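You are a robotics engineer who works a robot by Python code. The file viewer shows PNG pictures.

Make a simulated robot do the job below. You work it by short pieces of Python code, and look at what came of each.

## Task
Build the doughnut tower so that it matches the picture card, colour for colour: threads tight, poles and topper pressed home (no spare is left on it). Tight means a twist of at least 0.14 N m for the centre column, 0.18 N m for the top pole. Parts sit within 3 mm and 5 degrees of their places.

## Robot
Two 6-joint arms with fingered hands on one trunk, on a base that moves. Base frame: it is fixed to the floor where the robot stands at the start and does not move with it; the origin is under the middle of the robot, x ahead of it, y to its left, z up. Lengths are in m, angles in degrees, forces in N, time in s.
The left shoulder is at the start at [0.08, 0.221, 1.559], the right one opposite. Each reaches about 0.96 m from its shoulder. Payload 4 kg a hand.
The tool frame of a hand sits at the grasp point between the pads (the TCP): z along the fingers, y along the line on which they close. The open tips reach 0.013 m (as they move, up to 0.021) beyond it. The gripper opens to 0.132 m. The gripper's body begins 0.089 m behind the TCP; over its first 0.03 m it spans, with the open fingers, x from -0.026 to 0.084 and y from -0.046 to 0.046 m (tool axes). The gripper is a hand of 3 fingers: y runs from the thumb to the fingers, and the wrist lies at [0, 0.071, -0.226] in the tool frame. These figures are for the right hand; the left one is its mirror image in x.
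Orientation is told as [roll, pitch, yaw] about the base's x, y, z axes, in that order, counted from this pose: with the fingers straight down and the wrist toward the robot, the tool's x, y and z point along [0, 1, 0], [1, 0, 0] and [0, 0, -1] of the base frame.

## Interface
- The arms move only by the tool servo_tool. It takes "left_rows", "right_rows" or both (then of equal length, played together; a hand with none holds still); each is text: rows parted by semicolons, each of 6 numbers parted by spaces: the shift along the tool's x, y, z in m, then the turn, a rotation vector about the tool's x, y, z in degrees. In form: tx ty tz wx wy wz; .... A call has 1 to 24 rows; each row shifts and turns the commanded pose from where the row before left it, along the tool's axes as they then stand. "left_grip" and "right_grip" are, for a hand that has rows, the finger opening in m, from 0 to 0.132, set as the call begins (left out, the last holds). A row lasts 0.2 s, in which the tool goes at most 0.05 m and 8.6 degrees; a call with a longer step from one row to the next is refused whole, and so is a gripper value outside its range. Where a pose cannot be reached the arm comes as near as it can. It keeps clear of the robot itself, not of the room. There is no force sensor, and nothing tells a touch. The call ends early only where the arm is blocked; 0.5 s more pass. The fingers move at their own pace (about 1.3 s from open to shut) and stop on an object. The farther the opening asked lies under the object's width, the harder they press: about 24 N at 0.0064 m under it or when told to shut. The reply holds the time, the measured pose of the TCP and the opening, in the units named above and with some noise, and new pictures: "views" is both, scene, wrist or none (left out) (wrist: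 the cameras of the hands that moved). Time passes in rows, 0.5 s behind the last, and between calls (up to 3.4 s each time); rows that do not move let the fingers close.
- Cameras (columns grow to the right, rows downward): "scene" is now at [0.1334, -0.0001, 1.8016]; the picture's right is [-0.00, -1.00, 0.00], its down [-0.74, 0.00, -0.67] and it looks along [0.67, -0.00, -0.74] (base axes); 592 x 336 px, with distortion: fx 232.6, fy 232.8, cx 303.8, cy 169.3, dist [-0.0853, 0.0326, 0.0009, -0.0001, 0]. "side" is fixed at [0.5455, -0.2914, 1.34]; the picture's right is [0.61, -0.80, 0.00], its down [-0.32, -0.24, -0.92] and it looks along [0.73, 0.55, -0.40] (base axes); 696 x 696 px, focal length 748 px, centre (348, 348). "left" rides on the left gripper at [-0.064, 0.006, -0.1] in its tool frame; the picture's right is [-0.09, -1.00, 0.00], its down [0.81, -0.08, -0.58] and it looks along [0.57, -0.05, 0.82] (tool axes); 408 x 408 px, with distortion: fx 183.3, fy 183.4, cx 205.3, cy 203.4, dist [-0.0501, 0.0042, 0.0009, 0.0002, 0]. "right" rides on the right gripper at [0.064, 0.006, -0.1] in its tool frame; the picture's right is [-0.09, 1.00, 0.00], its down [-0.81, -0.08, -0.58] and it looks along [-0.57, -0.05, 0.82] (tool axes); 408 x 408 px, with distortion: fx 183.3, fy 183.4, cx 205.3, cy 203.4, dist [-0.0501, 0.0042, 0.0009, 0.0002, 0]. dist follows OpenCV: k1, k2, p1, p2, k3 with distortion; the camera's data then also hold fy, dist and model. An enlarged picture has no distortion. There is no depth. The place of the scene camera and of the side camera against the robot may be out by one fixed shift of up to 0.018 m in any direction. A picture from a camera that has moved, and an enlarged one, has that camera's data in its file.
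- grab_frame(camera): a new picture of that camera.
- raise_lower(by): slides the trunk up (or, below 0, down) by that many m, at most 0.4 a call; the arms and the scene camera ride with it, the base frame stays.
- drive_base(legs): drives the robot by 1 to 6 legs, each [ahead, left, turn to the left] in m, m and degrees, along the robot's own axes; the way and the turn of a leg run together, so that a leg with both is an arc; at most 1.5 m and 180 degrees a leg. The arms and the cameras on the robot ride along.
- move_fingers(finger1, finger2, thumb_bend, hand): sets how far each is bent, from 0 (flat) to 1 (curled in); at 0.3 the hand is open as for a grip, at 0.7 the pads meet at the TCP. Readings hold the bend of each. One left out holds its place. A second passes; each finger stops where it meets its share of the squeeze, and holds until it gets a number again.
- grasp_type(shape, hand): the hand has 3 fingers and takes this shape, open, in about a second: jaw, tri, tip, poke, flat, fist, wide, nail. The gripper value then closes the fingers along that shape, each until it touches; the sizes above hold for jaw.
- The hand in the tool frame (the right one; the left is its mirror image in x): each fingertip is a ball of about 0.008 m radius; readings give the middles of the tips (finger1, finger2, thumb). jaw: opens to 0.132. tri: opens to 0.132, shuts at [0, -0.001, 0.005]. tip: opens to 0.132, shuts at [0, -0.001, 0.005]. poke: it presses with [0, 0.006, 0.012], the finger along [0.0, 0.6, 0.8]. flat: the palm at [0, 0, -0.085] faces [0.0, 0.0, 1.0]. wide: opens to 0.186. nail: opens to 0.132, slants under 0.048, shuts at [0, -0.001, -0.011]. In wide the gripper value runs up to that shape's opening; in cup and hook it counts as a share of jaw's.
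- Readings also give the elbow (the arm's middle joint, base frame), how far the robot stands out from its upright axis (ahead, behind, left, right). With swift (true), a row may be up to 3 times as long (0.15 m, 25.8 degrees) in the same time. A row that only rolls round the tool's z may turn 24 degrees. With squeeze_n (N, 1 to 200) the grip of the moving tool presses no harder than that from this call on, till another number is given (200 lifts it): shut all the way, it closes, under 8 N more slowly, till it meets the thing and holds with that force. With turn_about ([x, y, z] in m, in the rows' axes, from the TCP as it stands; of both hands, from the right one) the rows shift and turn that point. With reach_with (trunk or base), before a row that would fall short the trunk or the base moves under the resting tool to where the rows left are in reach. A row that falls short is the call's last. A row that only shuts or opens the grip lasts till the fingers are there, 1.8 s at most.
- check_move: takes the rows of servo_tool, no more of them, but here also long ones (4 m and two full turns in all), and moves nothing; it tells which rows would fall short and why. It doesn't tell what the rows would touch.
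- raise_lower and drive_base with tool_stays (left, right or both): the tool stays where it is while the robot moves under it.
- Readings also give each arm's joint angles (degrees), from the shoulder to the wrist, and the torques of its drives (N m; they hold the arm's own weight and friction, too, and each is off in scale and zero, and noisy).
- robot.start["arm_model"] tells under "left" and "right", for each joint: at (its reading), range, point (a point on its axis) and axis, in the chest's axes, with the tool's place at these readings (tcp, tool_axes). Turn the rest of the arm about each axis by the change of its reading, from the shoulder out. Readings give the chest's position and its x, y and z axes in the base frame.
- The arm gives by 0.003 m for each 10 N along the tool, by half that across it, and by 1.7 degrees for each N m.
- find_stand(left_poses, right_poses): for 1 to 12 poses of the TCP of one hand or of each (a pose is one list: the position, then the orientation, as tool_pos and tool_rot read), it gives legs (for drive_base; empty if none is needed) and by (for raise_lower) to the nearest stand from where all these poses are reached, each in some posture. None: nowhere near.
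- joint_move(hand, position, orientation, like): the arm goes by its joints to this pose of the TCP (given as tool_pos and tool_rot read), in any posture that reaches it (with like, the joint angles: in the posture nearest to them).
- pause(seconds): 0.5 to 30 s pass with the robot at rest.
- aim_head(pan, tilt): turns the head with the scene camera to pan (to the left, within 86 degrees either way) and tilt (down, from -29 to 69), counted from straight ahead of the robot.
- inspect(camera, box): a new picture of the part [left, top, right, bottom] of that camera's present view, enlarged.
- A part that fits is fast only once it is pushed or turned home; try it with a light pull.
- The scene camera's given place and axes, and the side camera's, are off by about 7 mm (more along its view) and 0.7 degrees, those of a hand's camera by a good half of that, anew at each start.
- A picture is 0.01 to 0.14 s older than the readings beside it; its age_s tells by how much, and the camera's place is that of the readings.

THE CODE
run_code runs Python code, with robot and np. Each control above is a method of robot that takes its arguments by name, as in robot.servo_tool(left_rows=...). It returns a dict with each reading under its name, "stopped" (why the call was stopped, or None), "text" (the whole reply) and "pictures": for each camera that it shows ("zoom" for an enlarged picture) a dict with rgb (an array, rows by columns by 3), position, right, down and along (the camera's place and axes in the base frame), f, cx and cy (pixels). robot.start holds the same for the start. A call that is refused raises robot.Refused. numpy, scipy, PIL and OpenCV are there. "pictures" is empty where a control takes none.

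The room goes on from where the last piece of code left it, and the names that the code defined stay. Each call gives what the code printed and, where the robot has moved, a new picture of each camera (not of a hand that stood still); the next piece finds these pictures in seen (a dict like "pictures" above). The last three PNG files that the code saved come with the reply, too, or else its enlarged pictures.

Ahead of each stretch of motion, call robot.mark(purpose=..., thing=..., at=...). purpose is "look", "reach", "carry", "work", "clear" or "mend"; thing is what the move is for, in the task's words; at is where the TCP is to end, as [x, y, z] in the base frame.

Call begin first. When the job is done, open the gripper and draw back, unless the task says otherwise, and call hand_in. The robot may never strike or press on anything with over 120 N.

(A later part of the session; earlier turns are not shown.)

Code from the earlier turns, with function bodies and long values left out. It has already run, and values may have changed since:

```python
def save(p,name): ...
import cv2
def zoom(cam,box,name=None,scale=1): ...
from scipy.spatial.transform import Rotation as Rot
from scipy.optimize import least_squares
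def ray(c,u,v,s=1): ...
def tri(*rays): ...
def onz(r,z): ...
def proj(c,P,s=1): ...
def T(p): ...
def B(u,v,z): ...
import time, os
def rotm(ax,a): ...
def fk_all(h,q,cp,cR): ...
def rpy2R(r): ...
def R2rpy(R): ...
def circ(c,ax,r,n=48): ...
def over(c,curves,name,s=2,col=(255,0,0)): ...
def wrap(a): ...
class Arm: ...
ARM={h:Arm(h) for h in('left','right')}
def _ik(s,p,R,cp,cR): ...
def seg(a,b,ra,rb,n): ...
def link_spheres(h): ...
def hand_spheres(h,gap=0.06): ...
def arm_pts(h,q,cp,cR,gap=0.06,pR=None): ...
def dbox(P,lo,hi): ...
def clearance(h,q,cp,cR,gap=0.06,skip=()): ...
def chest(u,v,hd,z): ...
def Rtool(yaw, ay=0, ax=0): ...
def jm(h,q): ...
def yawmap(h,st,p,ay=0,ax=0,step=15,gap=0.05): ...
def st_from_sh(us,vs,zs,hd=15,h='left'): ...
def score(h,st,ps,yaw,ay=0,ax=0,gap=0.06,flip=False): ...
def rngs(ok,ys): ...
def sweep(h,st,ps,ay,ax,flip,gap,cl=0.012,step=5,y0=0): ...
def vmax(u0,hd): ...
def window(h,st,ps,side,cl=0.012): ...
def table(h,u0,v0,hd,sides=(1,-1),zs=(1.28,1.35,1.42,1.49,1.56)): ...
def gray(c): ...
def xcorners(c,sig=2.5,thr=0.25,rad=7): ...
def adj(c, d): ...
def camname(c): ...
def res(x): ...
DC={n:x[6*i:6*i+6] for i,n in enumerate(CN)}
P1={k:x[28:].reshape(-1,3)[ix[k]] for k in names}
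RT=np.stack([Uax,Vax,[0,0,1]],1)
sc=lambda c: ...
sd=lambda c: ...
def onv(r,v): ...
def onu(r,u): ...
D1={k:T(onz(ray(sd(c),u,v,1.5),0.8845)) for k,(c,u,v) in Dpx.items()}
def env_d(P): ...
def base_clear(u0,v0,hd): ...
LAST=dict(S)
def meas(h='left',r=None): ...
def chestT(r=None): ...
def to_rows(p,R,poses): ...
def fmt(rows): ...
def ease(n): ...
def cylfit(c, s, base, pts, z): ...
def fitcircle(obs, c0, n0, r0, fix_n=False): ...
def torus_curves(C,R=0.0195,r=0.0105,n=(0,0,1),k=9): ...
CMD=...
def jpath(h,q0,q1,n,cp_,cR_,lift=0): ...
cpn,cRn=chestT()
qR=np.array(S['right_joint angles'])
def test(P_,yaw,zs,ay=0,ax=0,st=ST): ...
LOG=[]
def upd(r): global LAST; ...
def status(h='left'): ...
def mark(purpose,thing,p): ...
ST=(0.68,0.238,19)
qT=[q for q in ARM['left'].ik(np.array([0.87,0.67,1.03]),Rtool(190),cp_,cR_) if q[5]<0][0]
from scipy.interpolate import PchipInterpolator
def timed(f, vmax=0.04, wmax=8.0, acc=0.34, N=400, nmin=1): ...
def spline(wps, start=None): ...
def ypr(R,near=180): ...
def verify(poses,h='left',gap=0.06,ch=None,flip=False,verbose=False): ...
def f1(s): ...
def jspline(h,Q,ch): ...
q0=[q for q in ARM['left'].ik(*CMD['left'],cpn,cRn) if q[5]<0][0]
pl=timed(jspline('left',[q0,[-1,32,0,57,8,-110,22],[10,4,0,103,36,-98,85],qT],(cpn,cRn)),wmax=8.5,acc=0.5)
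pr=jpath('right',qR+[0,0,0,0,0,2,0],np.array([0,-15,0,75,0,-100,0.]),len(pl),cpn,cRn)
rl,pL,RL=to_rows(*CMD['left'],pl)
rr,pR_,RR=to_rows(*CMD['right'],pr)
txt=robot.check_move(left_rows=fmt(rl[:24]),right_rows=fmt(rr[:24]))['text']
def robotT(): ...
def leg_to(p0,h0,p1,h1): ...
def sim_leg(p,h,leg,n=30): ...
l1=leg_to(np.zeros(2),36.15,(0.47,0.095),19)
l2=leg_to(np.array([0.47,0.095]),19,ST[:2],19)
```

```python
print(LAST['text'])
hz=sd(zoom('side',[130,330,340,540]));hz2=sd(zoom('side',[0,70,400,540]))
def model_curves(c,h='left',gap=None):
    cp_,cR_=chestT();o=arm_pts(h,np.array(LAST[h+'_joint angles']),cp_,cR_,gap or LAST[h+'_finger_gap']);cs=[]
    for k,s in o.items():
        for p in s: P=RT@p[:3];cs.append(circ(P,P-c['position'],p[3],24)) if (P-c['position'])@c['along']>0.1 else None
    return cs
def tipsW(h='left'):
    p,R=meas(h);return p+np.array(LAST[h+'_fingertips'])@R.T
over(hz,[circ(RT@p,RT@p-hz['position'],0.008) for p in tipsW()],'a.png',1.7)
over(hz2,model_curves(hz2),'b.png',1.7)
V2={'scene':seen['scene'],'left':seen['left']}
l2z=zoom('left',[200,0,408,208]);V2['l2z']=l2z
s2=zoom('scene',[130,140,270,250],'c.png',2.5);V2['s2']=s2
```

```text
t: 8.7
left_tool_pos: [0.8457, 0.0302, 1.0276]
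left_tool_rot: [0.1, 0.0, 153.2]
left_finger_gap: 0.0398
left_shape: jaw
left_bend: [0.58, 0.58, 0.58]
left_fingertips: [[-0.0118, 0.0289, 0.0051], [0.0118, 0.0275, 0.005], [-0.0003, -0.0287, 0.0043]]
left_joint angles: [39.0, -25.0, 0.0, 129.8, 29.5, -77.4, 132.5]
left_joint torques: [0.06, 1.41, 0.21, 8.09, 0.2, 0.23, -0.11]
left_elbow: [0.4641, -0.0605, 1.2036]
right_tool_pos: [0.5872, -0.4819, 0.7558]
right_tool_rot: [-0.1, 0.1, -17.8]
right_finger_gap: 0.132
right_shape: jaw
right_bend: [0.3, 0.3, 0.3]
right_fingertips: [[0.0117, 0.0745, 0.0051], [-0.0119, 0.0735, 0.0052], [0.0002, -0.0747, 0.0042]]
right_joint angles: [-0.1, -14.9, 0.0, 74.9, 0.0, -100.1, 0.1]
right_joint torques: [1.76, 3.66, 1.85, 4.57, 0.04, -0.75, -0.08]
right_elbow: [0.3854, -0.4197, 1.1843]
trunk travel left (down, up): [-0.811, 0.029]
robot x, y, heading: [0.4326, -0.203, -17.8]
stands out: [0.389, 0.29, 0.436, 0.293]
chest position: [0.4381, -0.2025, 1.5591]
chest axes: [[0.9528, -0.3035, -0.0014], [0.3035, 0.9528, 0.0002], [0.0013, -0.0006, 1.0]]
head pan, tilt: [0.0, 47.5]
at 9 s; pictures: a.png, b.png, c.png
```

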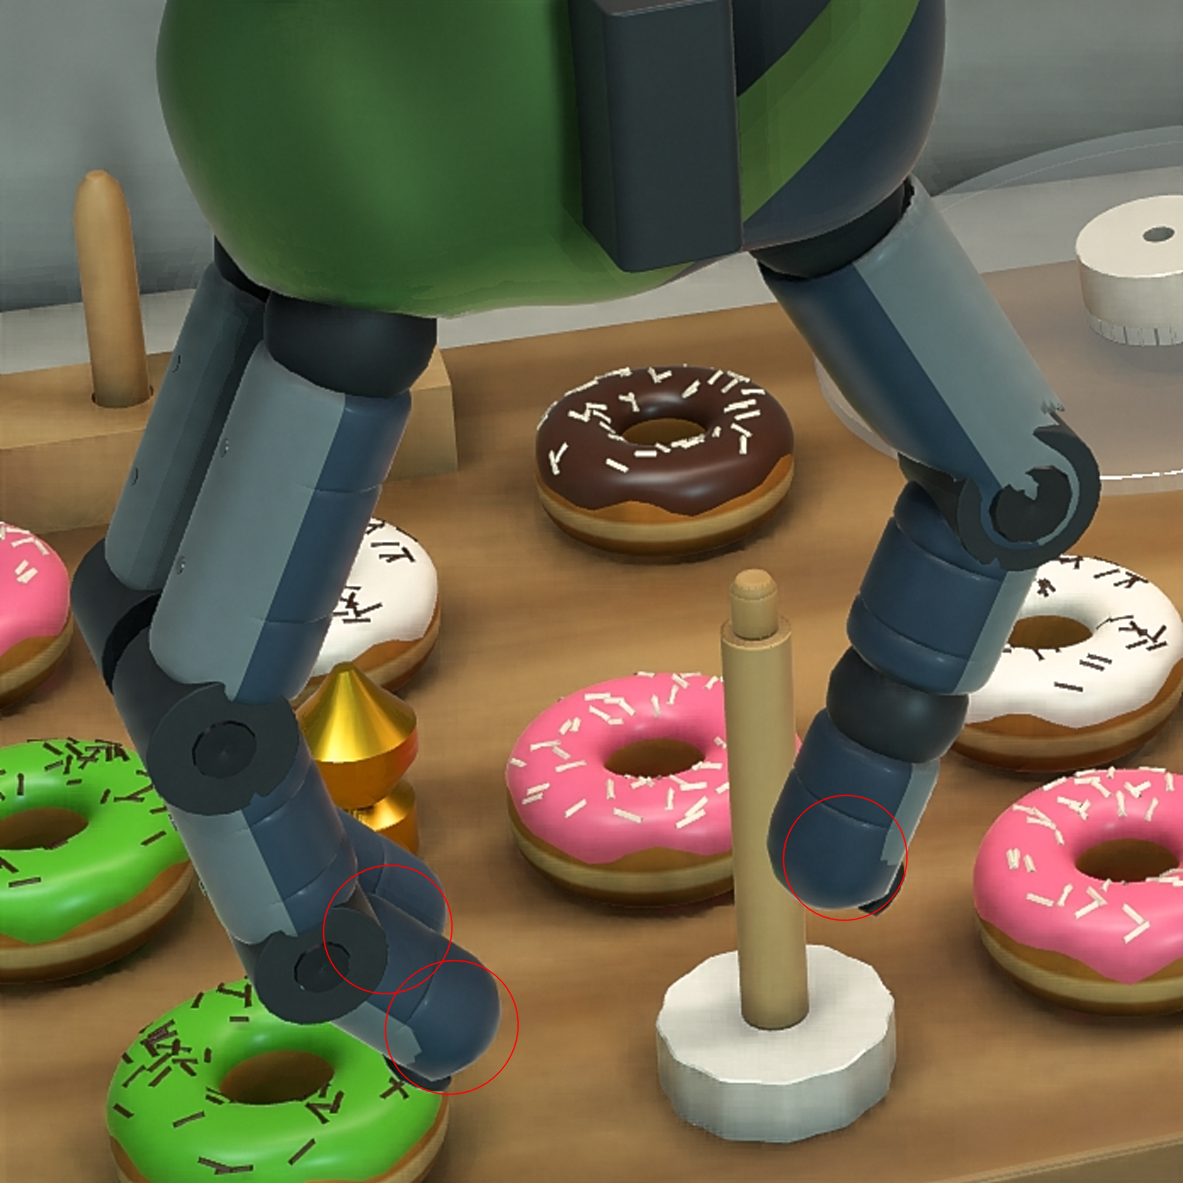

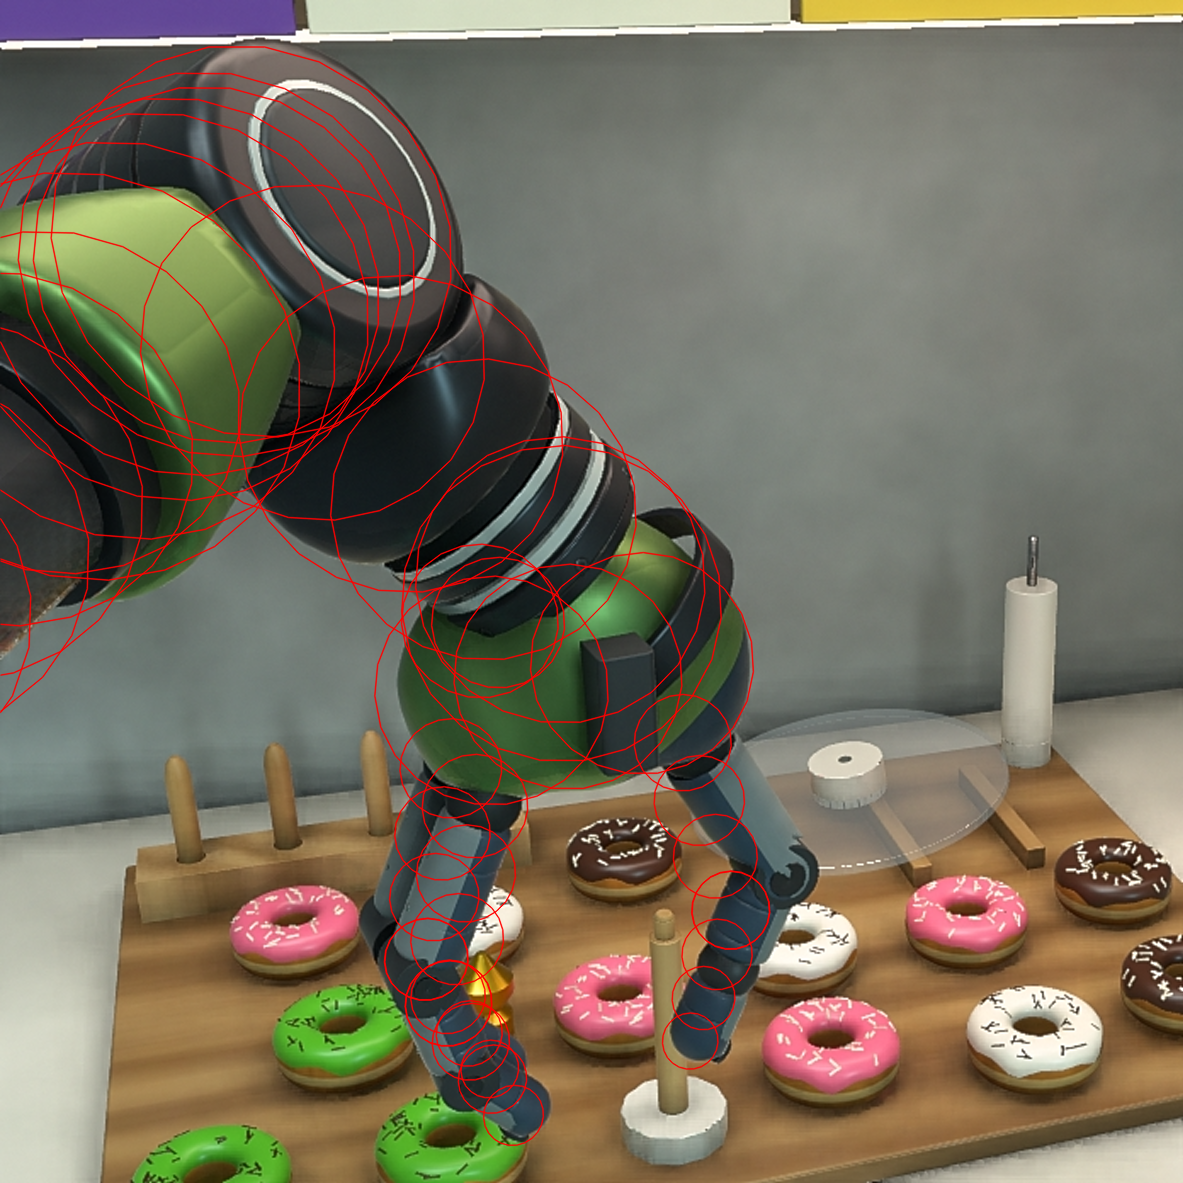

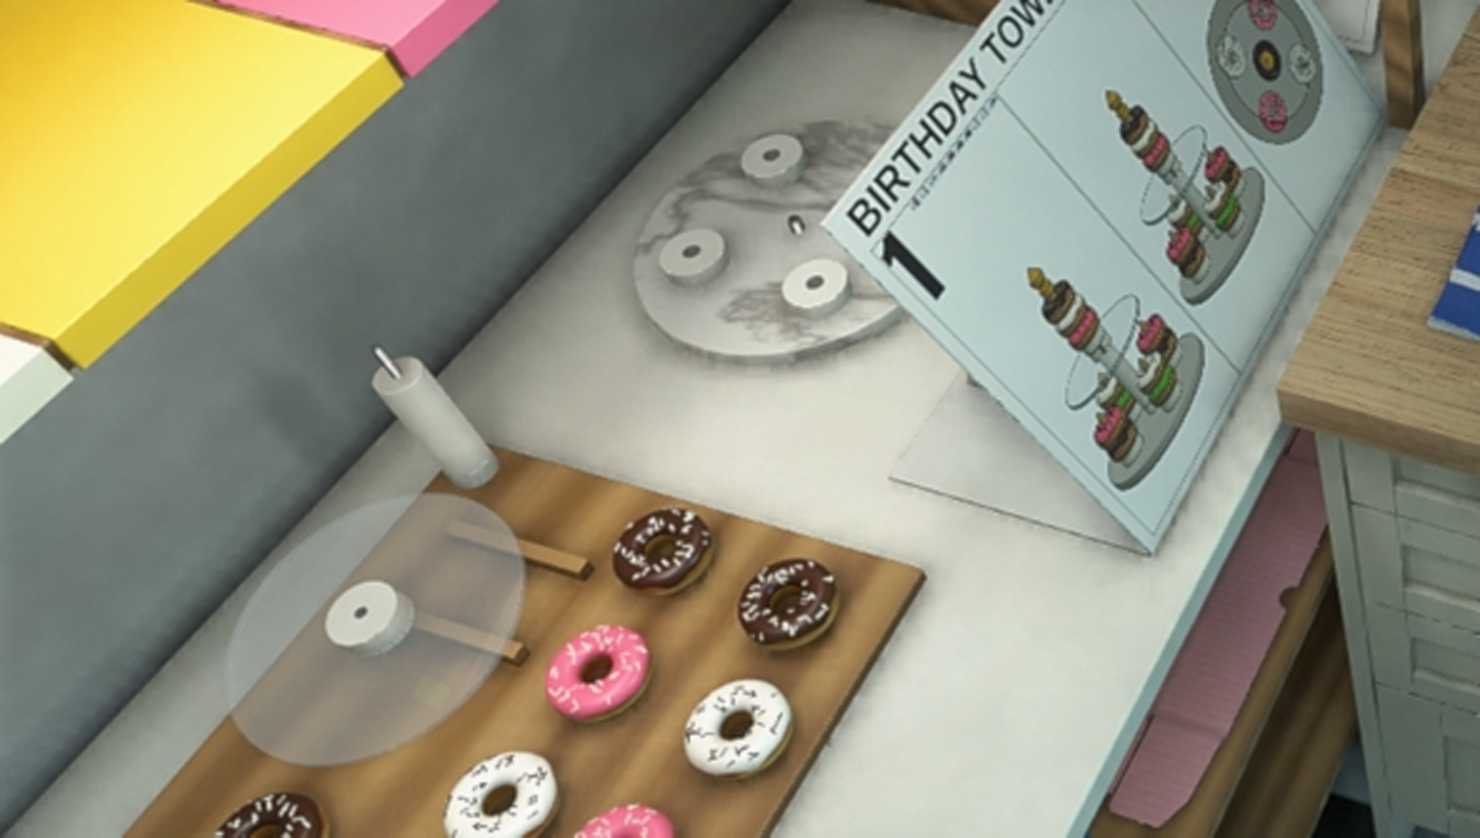

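```python
def link_spheres(h):
    A=ARM[h];pt=A.pt;y=np.array([0,1.,0]);L={};a5=A.ax[4]
    def drum(c,r,hl,rr):
        t=np.linspace(0,2*np.pi,14,endpoint=False)
        return np.array([[*(c+s*(hl-rr)*y+(r-rr)*np.array([np.cos(a),0,np.sin(a)])),rr] for s in(-1,0,1) for a in t])
    L['upper']=(1,seg(pt[1],pt[3],0.06,0.045,8))
    L['elbow']=(3,drum(pt[3],0.053,0.057,0.018))
    L['fore1']=(3,seg(pt[3],pt[4]-a5*0.05,0.048,0.038,6))
    L['fore2']=(4,np.vstack([seg(pt[4]-a5*0.05,pt[5]+a5*0.06,0.031,0.031,10),seg(pt[5]+a5*0.055,pt[5]+a5*0.03,0.04,0.04,3)]))
    L['wrist']=(4,drum(pt[5],0.038,0.041,0.012))
    return L
LS={h:link_spheres(h) for h in ARM}
def hand_spheres(h,gap=0.06):
    sx=-1 if h=='left' else 1
    w=np.array([0,0.0707,-0.2256]);a=np.array([0,-0.643,0.766]);H={}
    H['neck']=np.vstack([seg(w+a*0.03,w+a*0.05,0.04,0.04,2),seg(w+a*0.08,w+a*0.11,0.035,0.036,2)])
    H['palm']=np.vstack([seg([0,-0.018,-0.117],[0,0.018,-0.117],0.029,0.029,3),[[0,0,-0.13,0.04]]])
    H['cam']=np.array([[sx*0.068,0.006,-0.108,0.021],[sx*0.045,0.006,-0.115,0.018]])
    f=[]
    for x,s in((0.012,1),(-0.012,1),(0,-1)):
        mid=[x,s*(0.037+0.28*gap),-0.047]
        f+= [seg([x,s*0.027,-0.09],mid,0.011,0.0115,5),seg(mid,[x,s*(gap/2+0.008),0.005],0.0115,0.008,6)[1:]]
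    H['fing']=np.vstack(f)
    return H
pxy,hd,cp_,hd2=robotT();pxy=(pxy+cp_[:2]-[0.002,0.001])/2
l2=leg_to(pxy,18.4,ST[:2],19);print(l2,min(base_clear(*s) for s in sim_leg(pxy,18.4,l2)))
mark('reach','poles',[0.87,0.67,1.03])
upd(robot.drive_base(legs=[l2]));print(robotT());print(meas()[0],LAST['stopped'])
upd(robot.aim_head(pan=48,tilt=50));print(LAST['text'])
```

```text
[0.2454, 0.0704, 0.6] 0.02748834963381036
(array([0.6771, 0.2374]), 19.049999999999997, array([0.6807, 0.2405, 1.5587]), np.float64(19.06494026332333))
[0.8684 0.6702 1.0269] None
t: 12.7
left_tool_pos: [1.0948, 0.0291, 1.0263]
left_tool_rot: [0.1, 0.0, 153.8]
left_finger_gap: 0.0398
left_shape: jaw
left_bend: [0.58, 0.58, 0.58]
left_fingertips: [[-0.0118, 0.0289, 0.0051], [0.0118, 0.0275, 0.005], [-0.0003, -0.0287, 0.0043]]
left_joint angles: [39.1, -25.0, 0.0, 129.8, 29.5, -77.4, 132.4]
left_joint torques: [0.04, 1.68, 0.65, 8.7, 0.19, 0.28, -0.14]
left_elbow: [0.7168, -0.0677, 1.2024]
right_tool_pos: [0.841, -0.4848, 0.7572]
right_tool_rot: [-0.1, 0.0, -17.0]
right_finger_gap: 0.132
right_shape: jaw
right_bend: [0.3, 0.3, 0.3]
right_fingertips: [[0.0117, 0.0745, 0.0051], [-0.0119, 0.0735, 0.0052], [0.0002, -0.0747, 0.0042]]
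right_joint angles: [-0.1, -14.9, 0.0, 74.9, 0.0, -100.1, 0.1]
right_joint torques: [1.79, 4.11, 0.79, 5.45, 0.22, -0.74, 0.04]
right_elbow: [0.6452, -0.4252, 1.1843]
trunk travel left (down, up): [-0.811, 0.029]
robot x, y, heading: [0.6866, -0.2077, -17.1]
stands out: [0.388, 0.29, 0.436, 0.293]
chest position: [0.6903, -0.2073, 1.5578]
chest axes: [[0.9559, -0.2938, -0.0006], [0.2938, 0.9559, 0.0], [0.0006, -0.0001, 1.0]]
head pan, tilt: [47.9, 49.9]
at 13 s; pictures: scene, right, left, side
```

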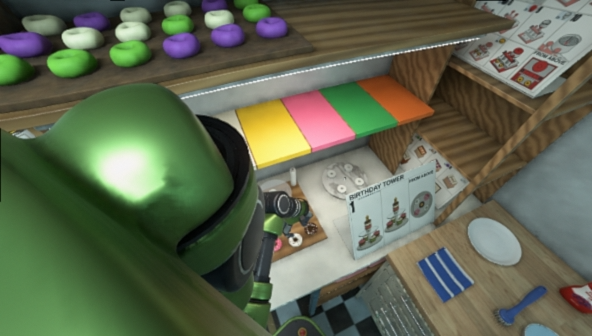

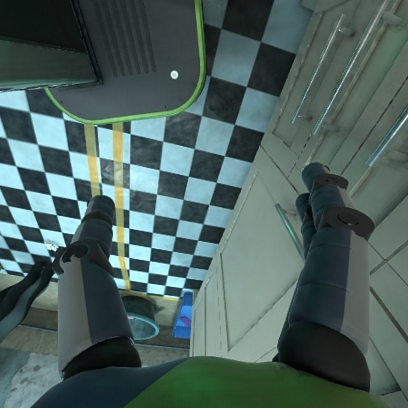

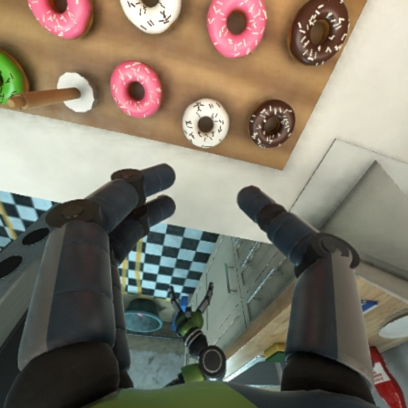

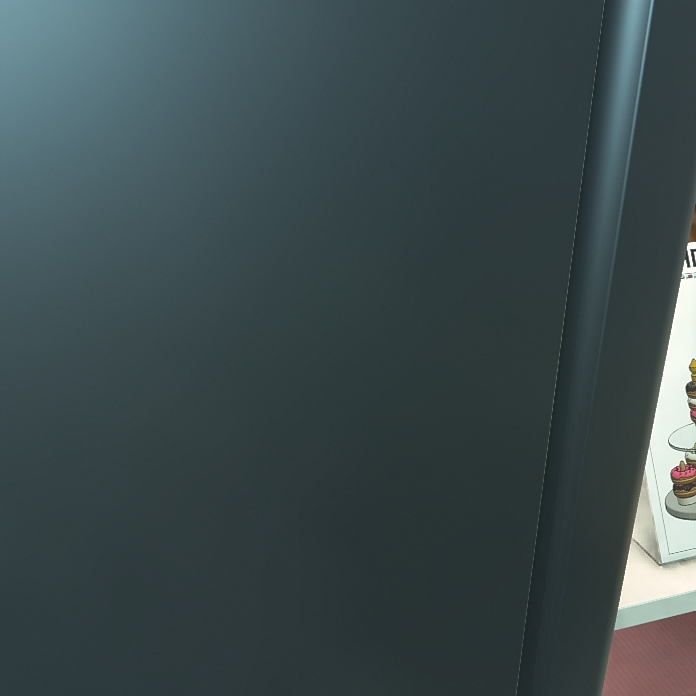

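```python
VIEWS=[]
def snap(tag,boxes=((0,0,408,260),)):
    o=[]
    for b in boxes:
        z=zoom('left',b);z['tag']=tag;z['n']=len(LOG);z['pose']=meas();z['cmd']=CMD['left'];z['tips']=np.array(LAST['left_fingertips']);VIEWS.append(z);o.append(z)
    return o
TILES=((0,0,204,204),(204,0,408,204),(102,20,306,224))
def cur(h='left',near=180): p,R=CMD[h];return np.r_[p,ypr(R,near)]
def run(poses,grip=None,sq=None,cl=0.004,gap=None,dry=False,h='left',quiet=False,**kw):
    g=gap if gap is not None else max(grip or 0,LAST[h+'_finger_gap'])
    v=verify(poses,h,g,flip=LAST[h+'_joint angles'][5]>0)
    rows,pe,Re=to_rows(*CMD[h],poses)
    txt=robot.check_move(**{h+'_rows':fmt(rows[:24])})['text'].split('\n')[0]
    if not quiet or dry: print(len(rows),'rows',v,txt[:230])
    if dry: return
    assert not isinstance(v,str) and v[0][0]>cl and txt.startswith('every'),(v,txt)
    for i in range(0,len(rows),24):
        a={h+'_rows':fmt(rows[i:i+24])}
        if grip is not None and i==0: a[h+'_grip']=grip
        if sq is not None and i==0: a['squeeze_n']=sq
        r=upd(robot.servo_tool(**a,**kw));_,pe,Re=to_rows(*CMD[h],poses[i:i+24]);CMD[h]=(pe,Re)
        if r['stopped']: status(h);raise RuntimeError(r['stopped'])
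    if not quiet: status(h)
def path(wps,vmax=0.04,wmax=8.0,acc=0.34,nmin=1):
    wps=[list(w)+[0]*(6-len(w)) for w in wps]
    return timed(spline([cur(near=wps[0][3])]+wps),vmax,wmax,acc,nmin=nmin)
def go(wps,vmax=0.04,wmax=8.0,acc=0.34,nmin=1,**kw): run(path(wps,vmax,wmax,acc,nmin),**kw)
def sync(h='left'): CMD[h]=meas(h)
sync();sync('right')
HS={'stand':zoom('scene',[300,140,400,220])}
snap('ready',TILES)
W=[[0.84,0.76,0.99,198],[0.75,0.87,0.985,213]]
go(W,dry=True)
for zs in(1.5,1.42,1.345):
    cp_,cR_=chestT();cp_=cp_.copy();cp_[2]=zs;print(zs,verify([(np.array(W[-1][:3]),Rtool(W[-1][3]))],ch=(cp_,cR_),verbose=True))
```

```text
9 rows ((0.0136, 'wrist-shelf', 5), 19.5, 'maxdq', 4.6) every row is in reach
1 [0.75  0.87  0.985] [ 69.  -2.   0. 113.  32. -86. 130.] 0.016 wrist-shelf
1.5 ((0.0163, 'wrist-shelf', 1), 29.2, 'maxdq', 0)
1 [0.75  0.87  0.985] [ 69.   3.   0. 122.  32. -98. 137.] 0.018 wrist-shelf
1.42 ((0.0176, 'wrist-shelf', 1), 17.5, 'maxdq', 0)
1 [0.75  0.87  0.985] [  69.   10.    0.  128.   34. -109.  145.] 0.018 wrist-shelf
1.345 ((0.0183, 'wrist-shelf', 1), 6.3, 'maxdq', 0)
at 13 s; pictures: scene, side, 100_zoom.png, 101_zoom.png, 102_zoom.png
```

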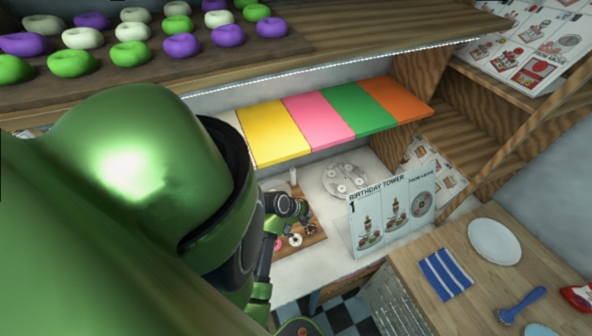

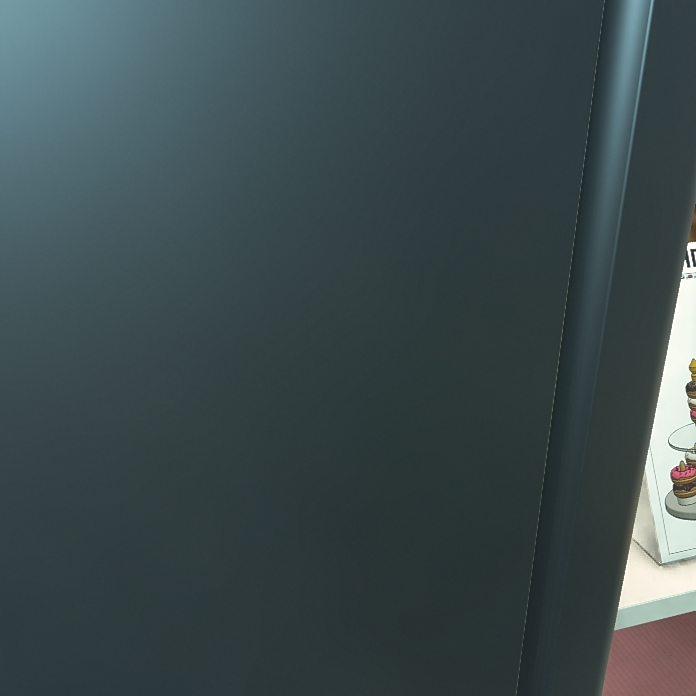

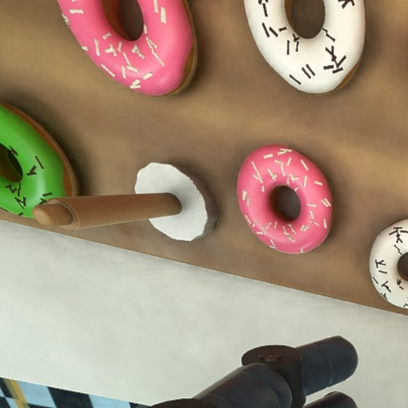

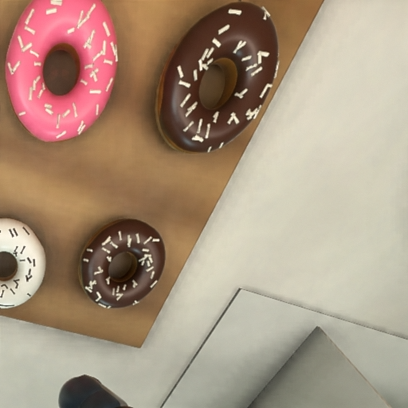

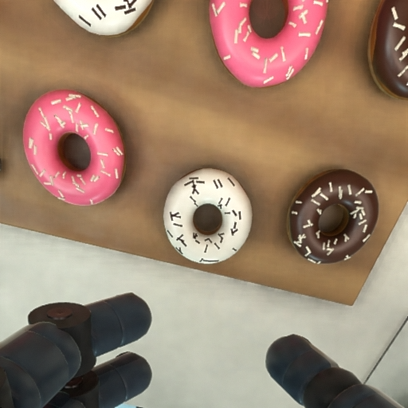

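```python
W=[[0.85,0.74,0.985,198],[0.75,0.87,0.975,213]]
mark('reach','poles',W[-1][:3])
go(W,grip=0.03)
snap('in',TILES)
upd(robot.raise_lower(by=-0.21,tool_stays='left'));status();print(meas('right')[0])
print(robot.check_move(left_rows='0 0 0 0 0 0')['text']);print((RT@(CMD['left'][0]+np.array(LAST['left_fingertips'])@CMD['left'][1].T).T).T)
snap('in2',TILES);
```

```text
9 rows ((0.0233, 'wrist-shelf', 5), 19.7, 'maxdq', 4.9) every row is in reach
t 15.4 left p [0.7497 0.8693 0.9775] err mm [-0.3 -0.7  2.5] rot [-0.08 -0.05  0.05] gap 0.0297 q [69.6, -3.8, 0.0, 103.6, 33.1, -76.8, 123.3] chest z 1.558 stopped None
t 19.0 left p [0.7497 0.8694 0.9778] err mm [-0.3 -0.6  2.8] rot [-0.08 -0.05  0.05] gap 0.0301 q [69.6, 8.3, 0.0, 127.8, 33.9, -107.5, 143.2] chest z 1.349 stopped None
[0.9664 0.1055 0.5481]
every row is in reach
left fingertips at the last pose, as now bent (base frame): [[1.096, 0.273, 0.972], [1.095, 0.249, 0.972], [1.142, 0.258, 0.973]]
[[1.0965 0.2729 0.97  ]
 [1.0951 0.2494 0.97  ]
 [1.1427 0.2593 0.9713]]
at 19 s; pictures: scene, right, left, side, 112_zoom.png, 113_zoom.png, 114_zoom.png
```

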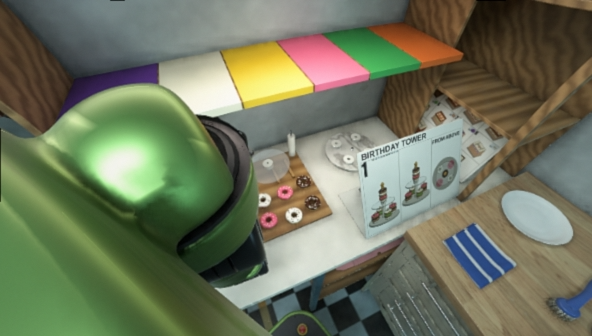

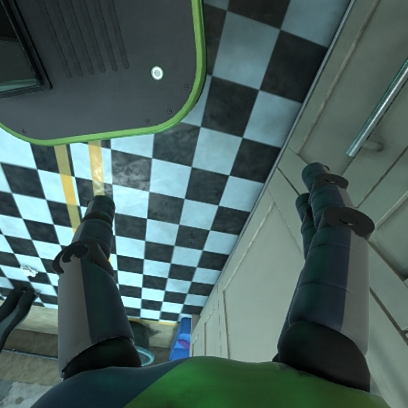

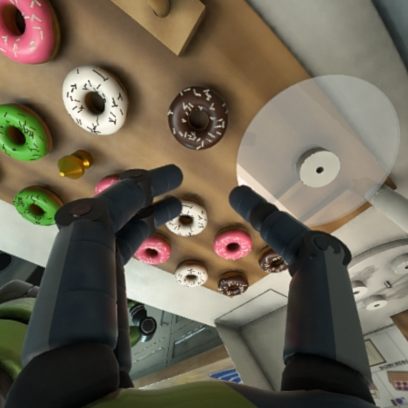

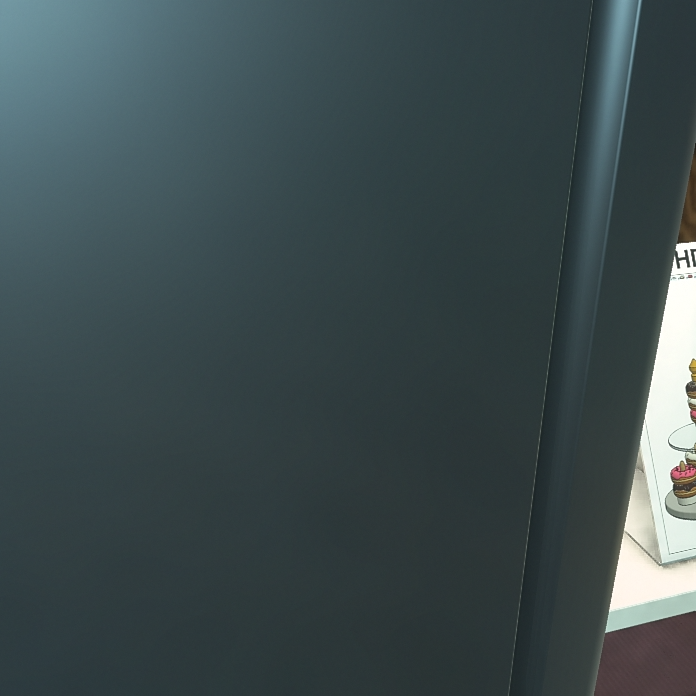

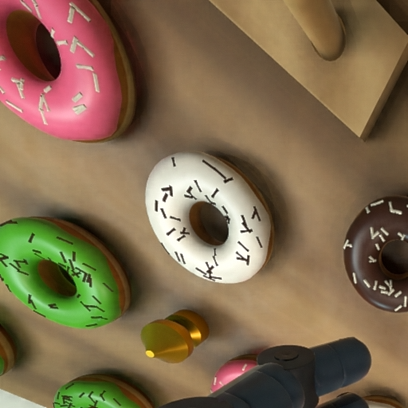

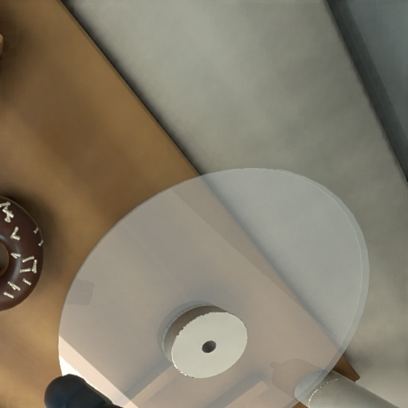

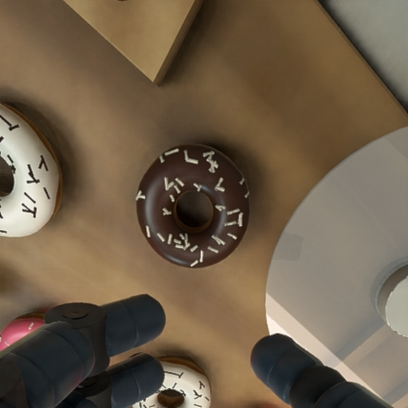

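```python
def sync_exact(h='left',n=14):
    rng=np.random.default_rng(1);obs=[]
    for i in range(n):
        t=rng.normal(size=3)*(0.4 if i%2 else 0.02);w=rng.normal(size=3)*60
        r=robot.check_move(**{h+'_rows':fmt([np.r_[t,w]])});k=[k for k in r if 'fingertips' in k][0]
        obs.append((t,Rot.from_rotvec(w,degrees=True).as_matrix(),np.array(r[k])@RT))
    p0,R0_=meas(h);tp=np.array(LAST[h+'_fingertips'])
    def f(x):
        R=Rot.from_rotvec(x[3:6]).as_matrix()@R0_;tt=tp+x[6:].reshape(3,3)
        return np.concatenate([((p0+x[:3]+R@t+tt@(R@W).T-o)/0.0003).ravel() for t,W,o in obs]+[x[6:]/0.0005])
    s=least_squares(f,np.zeros(15),x_scale=1e-3);new=(p0+s.x[:3],Rot.from_rotvec(s.x[3:6]).as_matrix()@R0_)
    print('cmd shift mm',((new[0]-CMD[h][0])*1000).round(2),'rot',Rot.from_matrix(new[1]@CMD[h][1].T).as_rotvec(degrees=True).round(2),'rms',np.sqrt(np.mean(s.fun**2)).round(2),'tips',(s.x[6:]*1000).round(1))
    CMD[h]=new
t0=time.time();sync_exact();print(time.time()-t0);status()
p4=T(P1['pole4'])
def ydir(yaw): return np.array([np.cos(np.radians(yaw)),np.sin(np.radians(yaw)),0])
tg=p4-0.003*ydir(245)
mark('reach','pole',[*tg[:2],0.972])
go([[*tg[:2],0.972,245]]);o=snap('hov4',TILES+((154,110,254,210),))
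```

```text
cmd shift mm [-0.18 -0.63  1.95] rot [ 0.02 -0.07 -0.03] rms 0.84 tips [-0.2 -0.1  0.  -0.  -0.1 -0.2  0.5  0.   0.3]
4.043669939041138
t 19.0 left p [0.7497 0.8694 0.9778] err mm [-0.2  0.   0.9] rot [-0.11  0.01  0.08] gap 0.0301 q [69.6, 8.3, 0.0, 127.8, 33.9, -107.5, 143.2] chest z 1.349 stopped None
6 rows ((0.0268, 'wrist-shelf', 1), 8.9, 'maxdq', 3.5) every row is in reach
t 20.7 left p [0.6577 0.9397 0.9718] err mm [-0.   1.6 -0.2] rot [-0.14  0.18 -0.15] gap 0.0301 q [78.6, 13.9, 0.0, 118.9, 20.4, -97.2, 156.3] chest z 1.349 stopped None
at 21 s; pictures: scene, left, side, 133_zoom.png, 134_zoom.png, 135_zoom.png
```

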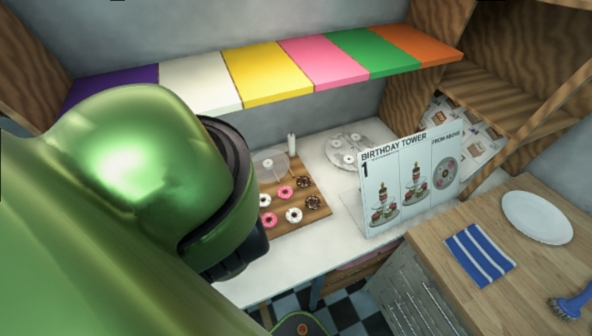

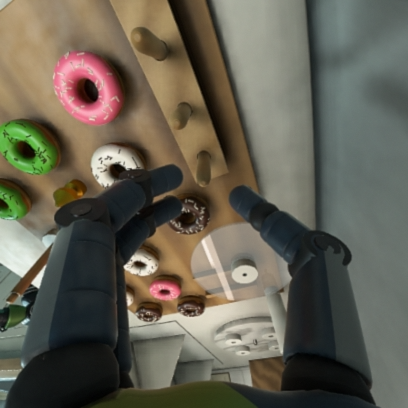

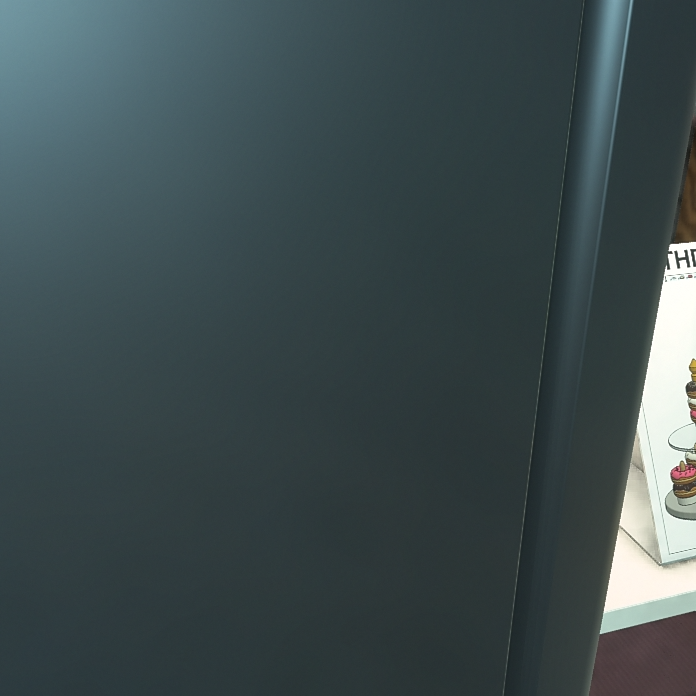

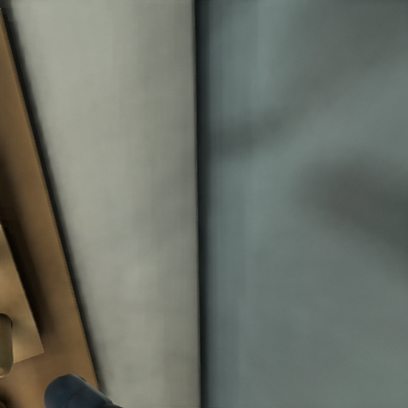

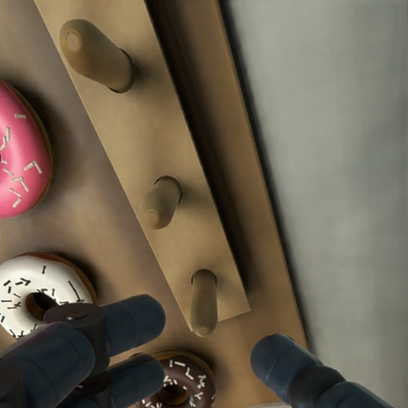

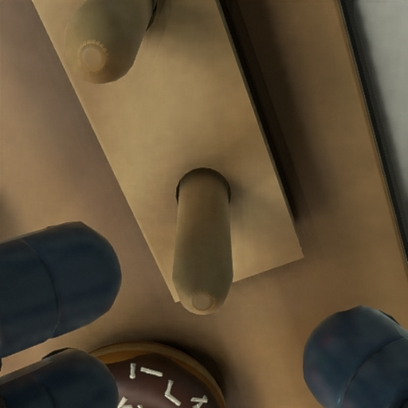

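```python
snap('hov4',((0,100,204,304),(100,180,260,340),(20,30,150,160),(70,120,170,220),(200,220,300,380)))
def camT(c,d=None,e=None):
    # camera in table frame with hand-eye correction d and pose correction e
    c=adj(c,DC['left'] if d is None else d);o=dict(c)
    for k in('position','right','down','along'): o[k]=RT.T@np.array(c[k])
    if e is not None:
        Re=Rot.from_rotvec(e[3:]).as_matrix();p=c['pose'][0]
        o['position']=p+e[:3]+Re@(o['position']-p)
        for k in('right','down','along'): o[k]=Re@o[k]
    return o
def rect(cT,cen,half,res=0.0002):
    n=int(2*half/res);g=(np.arange(n)-(n-1)/2)*res;uu,vv=np.meshgrid(cen[0]+g,cen[1]-g)
    P_=np.stack([uu,vv,np.full_like(uu,cen[2])],-1).reshape(-1,3)
    uv=proj(cT,P_).reshape(n,n,2).astype(np.float32)-0.5;H,Wd=cT['rgb'].shape[:2]
    ok=(uv[...,0]>1)&(uv[...,0]<Wd-2)&(uv[...,1]>1)&(uv[...,1]<H-2)&(((P_-cT['position'])@cT['along']).reshape(n,n)>0.02)
    im=cv2.remap(cT['rgb'].astype(np.uint8),uv[...,0],uv[...,1],cv2.INTER_CUBIC);im[~ok]=0
    return im,ok,uv+0.5
def match_area(cen,half,views,res=0.0002,tw=16,sr=22,maxf=25,minel=0.6,ncc=0.8):
    best={}
    for i in views:
        cT=camT(VIEWS[i]);d=np.array(cen)-cT['position'];L=np.linalg.norm(d)
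        if -d[2]/L<minel or d@cT['along']<0.03: continue
        im,ok,uv=rect(cT,cen,half,res)
        sc_=ok.mean()**3*min(cT['f']/L,1/res)*(-d[2]/L)
        if ok.mean()>0.4 and sc_>best.get(VIEWS[i]['n'],(0,))[0]: best[VIEWS[i]['n']]=(sc_,i,cv2.GaussianBlur(cv2.cvtColor(im,cv2.COLOR_RGB2GRAY),(0,0),1.2),ok,uv)
    L=sorted(best.values(),key=lambda x:-x[0]);out=[]
    if len(L)<2: return out
    _,i0,g0,ok0,uv0=L[0];n=len(g0);m=cv2.erode(ok0.astype(np.uint8),np.ones((2*tw+1,)*2));m[:tw+sr]=0;m[-tw-sr:]=0;m[:,:tw+sr]=0;m[:,-tw-sr:]=0
    pts=cv2.goodFeaturesToTrack(g0,maxf,0.1,14,mask=m,blockSize=7)
    for p in ([] if pts is None else pts[:,0].astype(int)):
        x,y=p;tp=g0[y-tw:y+tw+1,x-tw:x+tw+1];tr=[(i0,uv0[y,x].astype(float))]
        for _,i,g,ok,uv in L[1:]:
            if not ok[y-tw:y+tw+1,x-tw:x+tw+1].all(): continue
            r=cv2.matchTemplate(g[y-tw-sr:y+tw+sr+1,x-tw-sr:x+tw+sr+1],tp,cv2.TM_CCOEFF_NORMED);_,mx,_,(a,b)=cv2.minMaxLoc(r)
            if mx<ncc or min(a,b)<1 or max(a,b)>2*sr-1: continue
            dx=(r[b,a-1]-r[b,a+1])/(2*(r[b,a-1]-2*mx+r[b,a+1]));dy=(r[b-1,a]-r[b+1,a])/(2*(r[b-1,a]-2*mx+r[b+1,a]))
            tr.append((i,cv2.getRectSubPix(uv[...,0].copy(),(1,1),(float(x+a-sr+dx),float(y+b-sr+dy)))[0].tolist()+cv2.getRectSubPix(uv[...,1].copy(),(1,1),(float(x+a-sr+dx),float(y+b-sr+dy)))[0].tolist()))
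        if len(tr)>1: out.append(tr)
    return out
from collections import Counter
TRK=[]
for k,d in D1.items():
    t=match_area([d[0],d[1],0.896],0.034,range(len(VIEWS)));TRK+=t;print(k,len(t),Counter(tuple(sorted(VIEWS[i]['tag'] for i,_ in tr)) for tr in t))
```

```text
pinkA 0 Counter()
whiteA 16 Counter({('hov4', 'in', 'in2'): 16})
chocA 25 Counter({('hov4', 'in', 'in2'): 18, ('in', 'in2'): 7})
greenB 17 Counter({('hov4', 'in', 'in2'): 16, ('hov4', 'in2'): 1})
pinkB 6 Counter({('hov4', 'ready'): 3, ('hov4', 'in', 'in2'): 3})
greenC 0 Counter()
greenD 0 Counter()
whiteB 22 Counter({('in', 'in2'): 22})
pinkC 0 Counter()
chocB 0 Counter()
pinkD 0 Counter()
whiteC 0 Counter()
chocC 0 Counter()
at 21 s; pictures: 139_zoom.png, 140_zoom.png, 141_zoom.png
```

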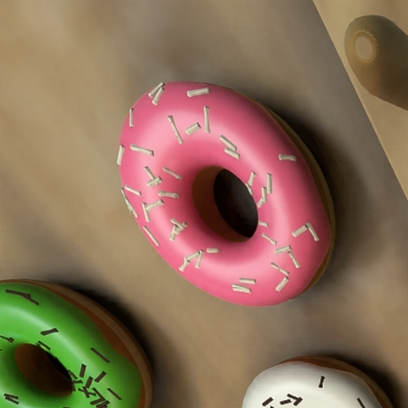

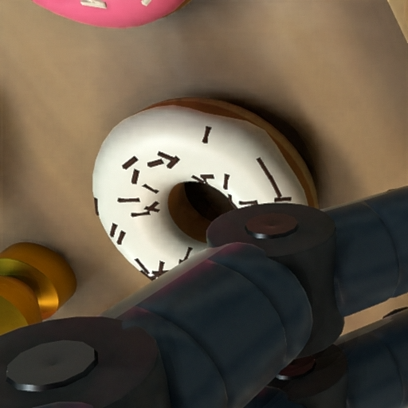

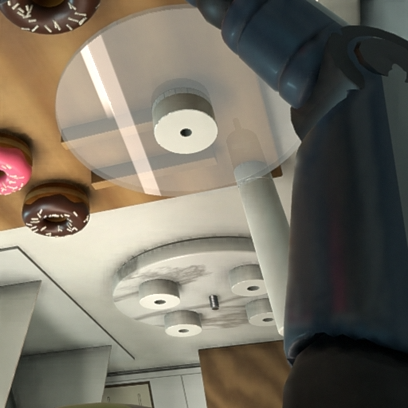

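```python
from scipy.sparse import lil_matrix
TRK=[]
for k,d in D1.items(): TRK+=match_area([d[0],d[1],0.896],0.034,range(len(VIEWS)),minel=0.45,ncc=0.75)
DL0=DC['left'].copy();EP={}
def ba(TRK,sp=0.0005,sr=0.1,verbose=True):
    ns=sorted({VIEWS[i]['n'] for t in TRK for i,_ in t});vi=sorted({i for t in TRK for i,_ in t})
    ob={i:[] for i in vi}
    for j,t in enumerate(TRK):
        for i,uv in t: ob[i].append((j,uv))
    rc={}
    for i in vi:
        c=dict(VIEWS[i]);c.update(position=np.zeros(3),right=np.array([1.,0,0]),down=np.array([0,1.,0]),along=np.array([0,0,1.]))
        rc[i]=(np.array([j for j,_ in ob[i]]),np.array([ray(c,*uv)[1] for _,uv in ob[i]]),0.8/c['f'])
    def solve(x):
        A=np.zeros((len(TRK),3,3));b=np.zeros((len(TRK),3));RS=[]
        for i in vi:
            k=ns.index(VIEWS[i]['n']);c=camT(VIEWS[i],x[:6],x[6+6*k:12+6*k]);J,dc,s=rc[i]
            d=dc@np.stack([c['right'],c['down'],c['along']]);Mx=np.eye(3)-d[:,:,None]*d[:,None,:];A[J]+=Mx;b[J]+=Mx@c['position'];RS.append((J,c,dc,s))
        A+=np.diag([0,0,2e-4]);b[:,2]+=2e-4*0.896
        X=np.linalg.solve(A,b[...,None])[...,0];r=[]
        for J,c,dc,s in RS:
            v=(X[J]-c['position'])@np.stack([c['right'],c['down'],c['along']]).T;v/=np.linalg.norm(v,axis=1)[:,None];r.append((v-dc)/s)
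        return X,r,RS
    def f(x):
        X,r,_=solve(x);r=np.concatenate(r);r=r/np.sqrt(1+(r**2).sum(1,keepdims=True)/4)*0.6
        e=x[6:].reshape(-1,6)
        return np.r_[r.ravel(),(x[:3]-DL0[:3])/0.002,(x[3:6]-DL0[3:])/np.radians(0.2),(e[:,:3]/sp).ravel(),(e[:,3:]/np.radians(sr)).ravel()]
    s=least_squares(f,np.r_[DC['left'],np.concatenate([EP.get(n,np.zeros(6)) for n in ns])],x_scale=1e-3,max_nfev=25)
    X,r,RS=solve(s.x);cov=np.linalg.inv(s.jac.T@s.jac);sd_=np.sqrt(np.diag(cov))
    if verbose:
        print(len(TRK),'tracks; median res',np.median(np.linalg.norm(np.concatenate(r),axis=1)).round(2),'hand-eye mm',(s.x[:3]*1000).round(2),'deg',np.degrees(s.x[3:6]).round(2),'sd',(sd_[:3]*1000).round(2),np.degrees(sd_[3:6]).round(2))
        for k,n in enumerate(ns): print(n,[v['tag'] for v in VIEWS if v['n']==n][0],(s.x[6+6*k:9+6*k]*1000).round(2),np.degrees(s.x[9+6*k:12+6*k]).round(2))
    DC['left']=s.x[:6]
    for k,n in enumerate(ns): EP[n]=s.x[6+6*k:12+6*k]
    return X
X=ba(TRK);print(np.percentile(X[:,2],[10,50,90]))
def cT(v): return camT(v,None,EP.get(v['n']))
def vcyl(c,r,z0,z1,ax=(0,0,1)):
    ax=np.array(ax,float);return [circ(np.array([c[0],c[1],c[2] if len(c)>2 else 0])+ax*z,ax,r) for z in(z0,z1)]
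v=snap('hov4',((170,130,238,198),))[0];v4=v
cs=[]
for k in('pole3','pole4'):
    p=T(P1[k]);cs+=[circ([p[0],p[1],0.897],[0,0,1],0.00675),circ(p,[0,0,1],0.002),circ(p-[0,0,0.009],[0,0,1],0.006)]
over(cT(v),cs,'a.png',2.5)
v=[v for v in VIEWS if v['tag']=='hov4'][3];over(cT(v),cs+[circ(p,p-cT(v)['position'],0.008) for p in tipsW()],'b.png',2.5)
```

```text
104 tracks; median res 0.1 hand-eye mm [ 0.24 -0.74  0.07] deg [0.22 0.08 0.18] sd [1.88 1.52 1.79] [0.16 0.19 0.17]
4 ready [-0.14 -0.14  0.07] [-0.01  0.02  0.02]
5 in [0.15 0.19 0.04] [ 0.01 -0.    0.  ]
6 in2 [ 0.01  0.26 -0.05] [ 0.02 -0.    0.  ]
7 hov4 [-0.02 -0.31 -0.05] [-0.01  0.   -0.01]
[0.8919 0.8939 0.8966]
at 21 s; pictures: a.png, b.png
```

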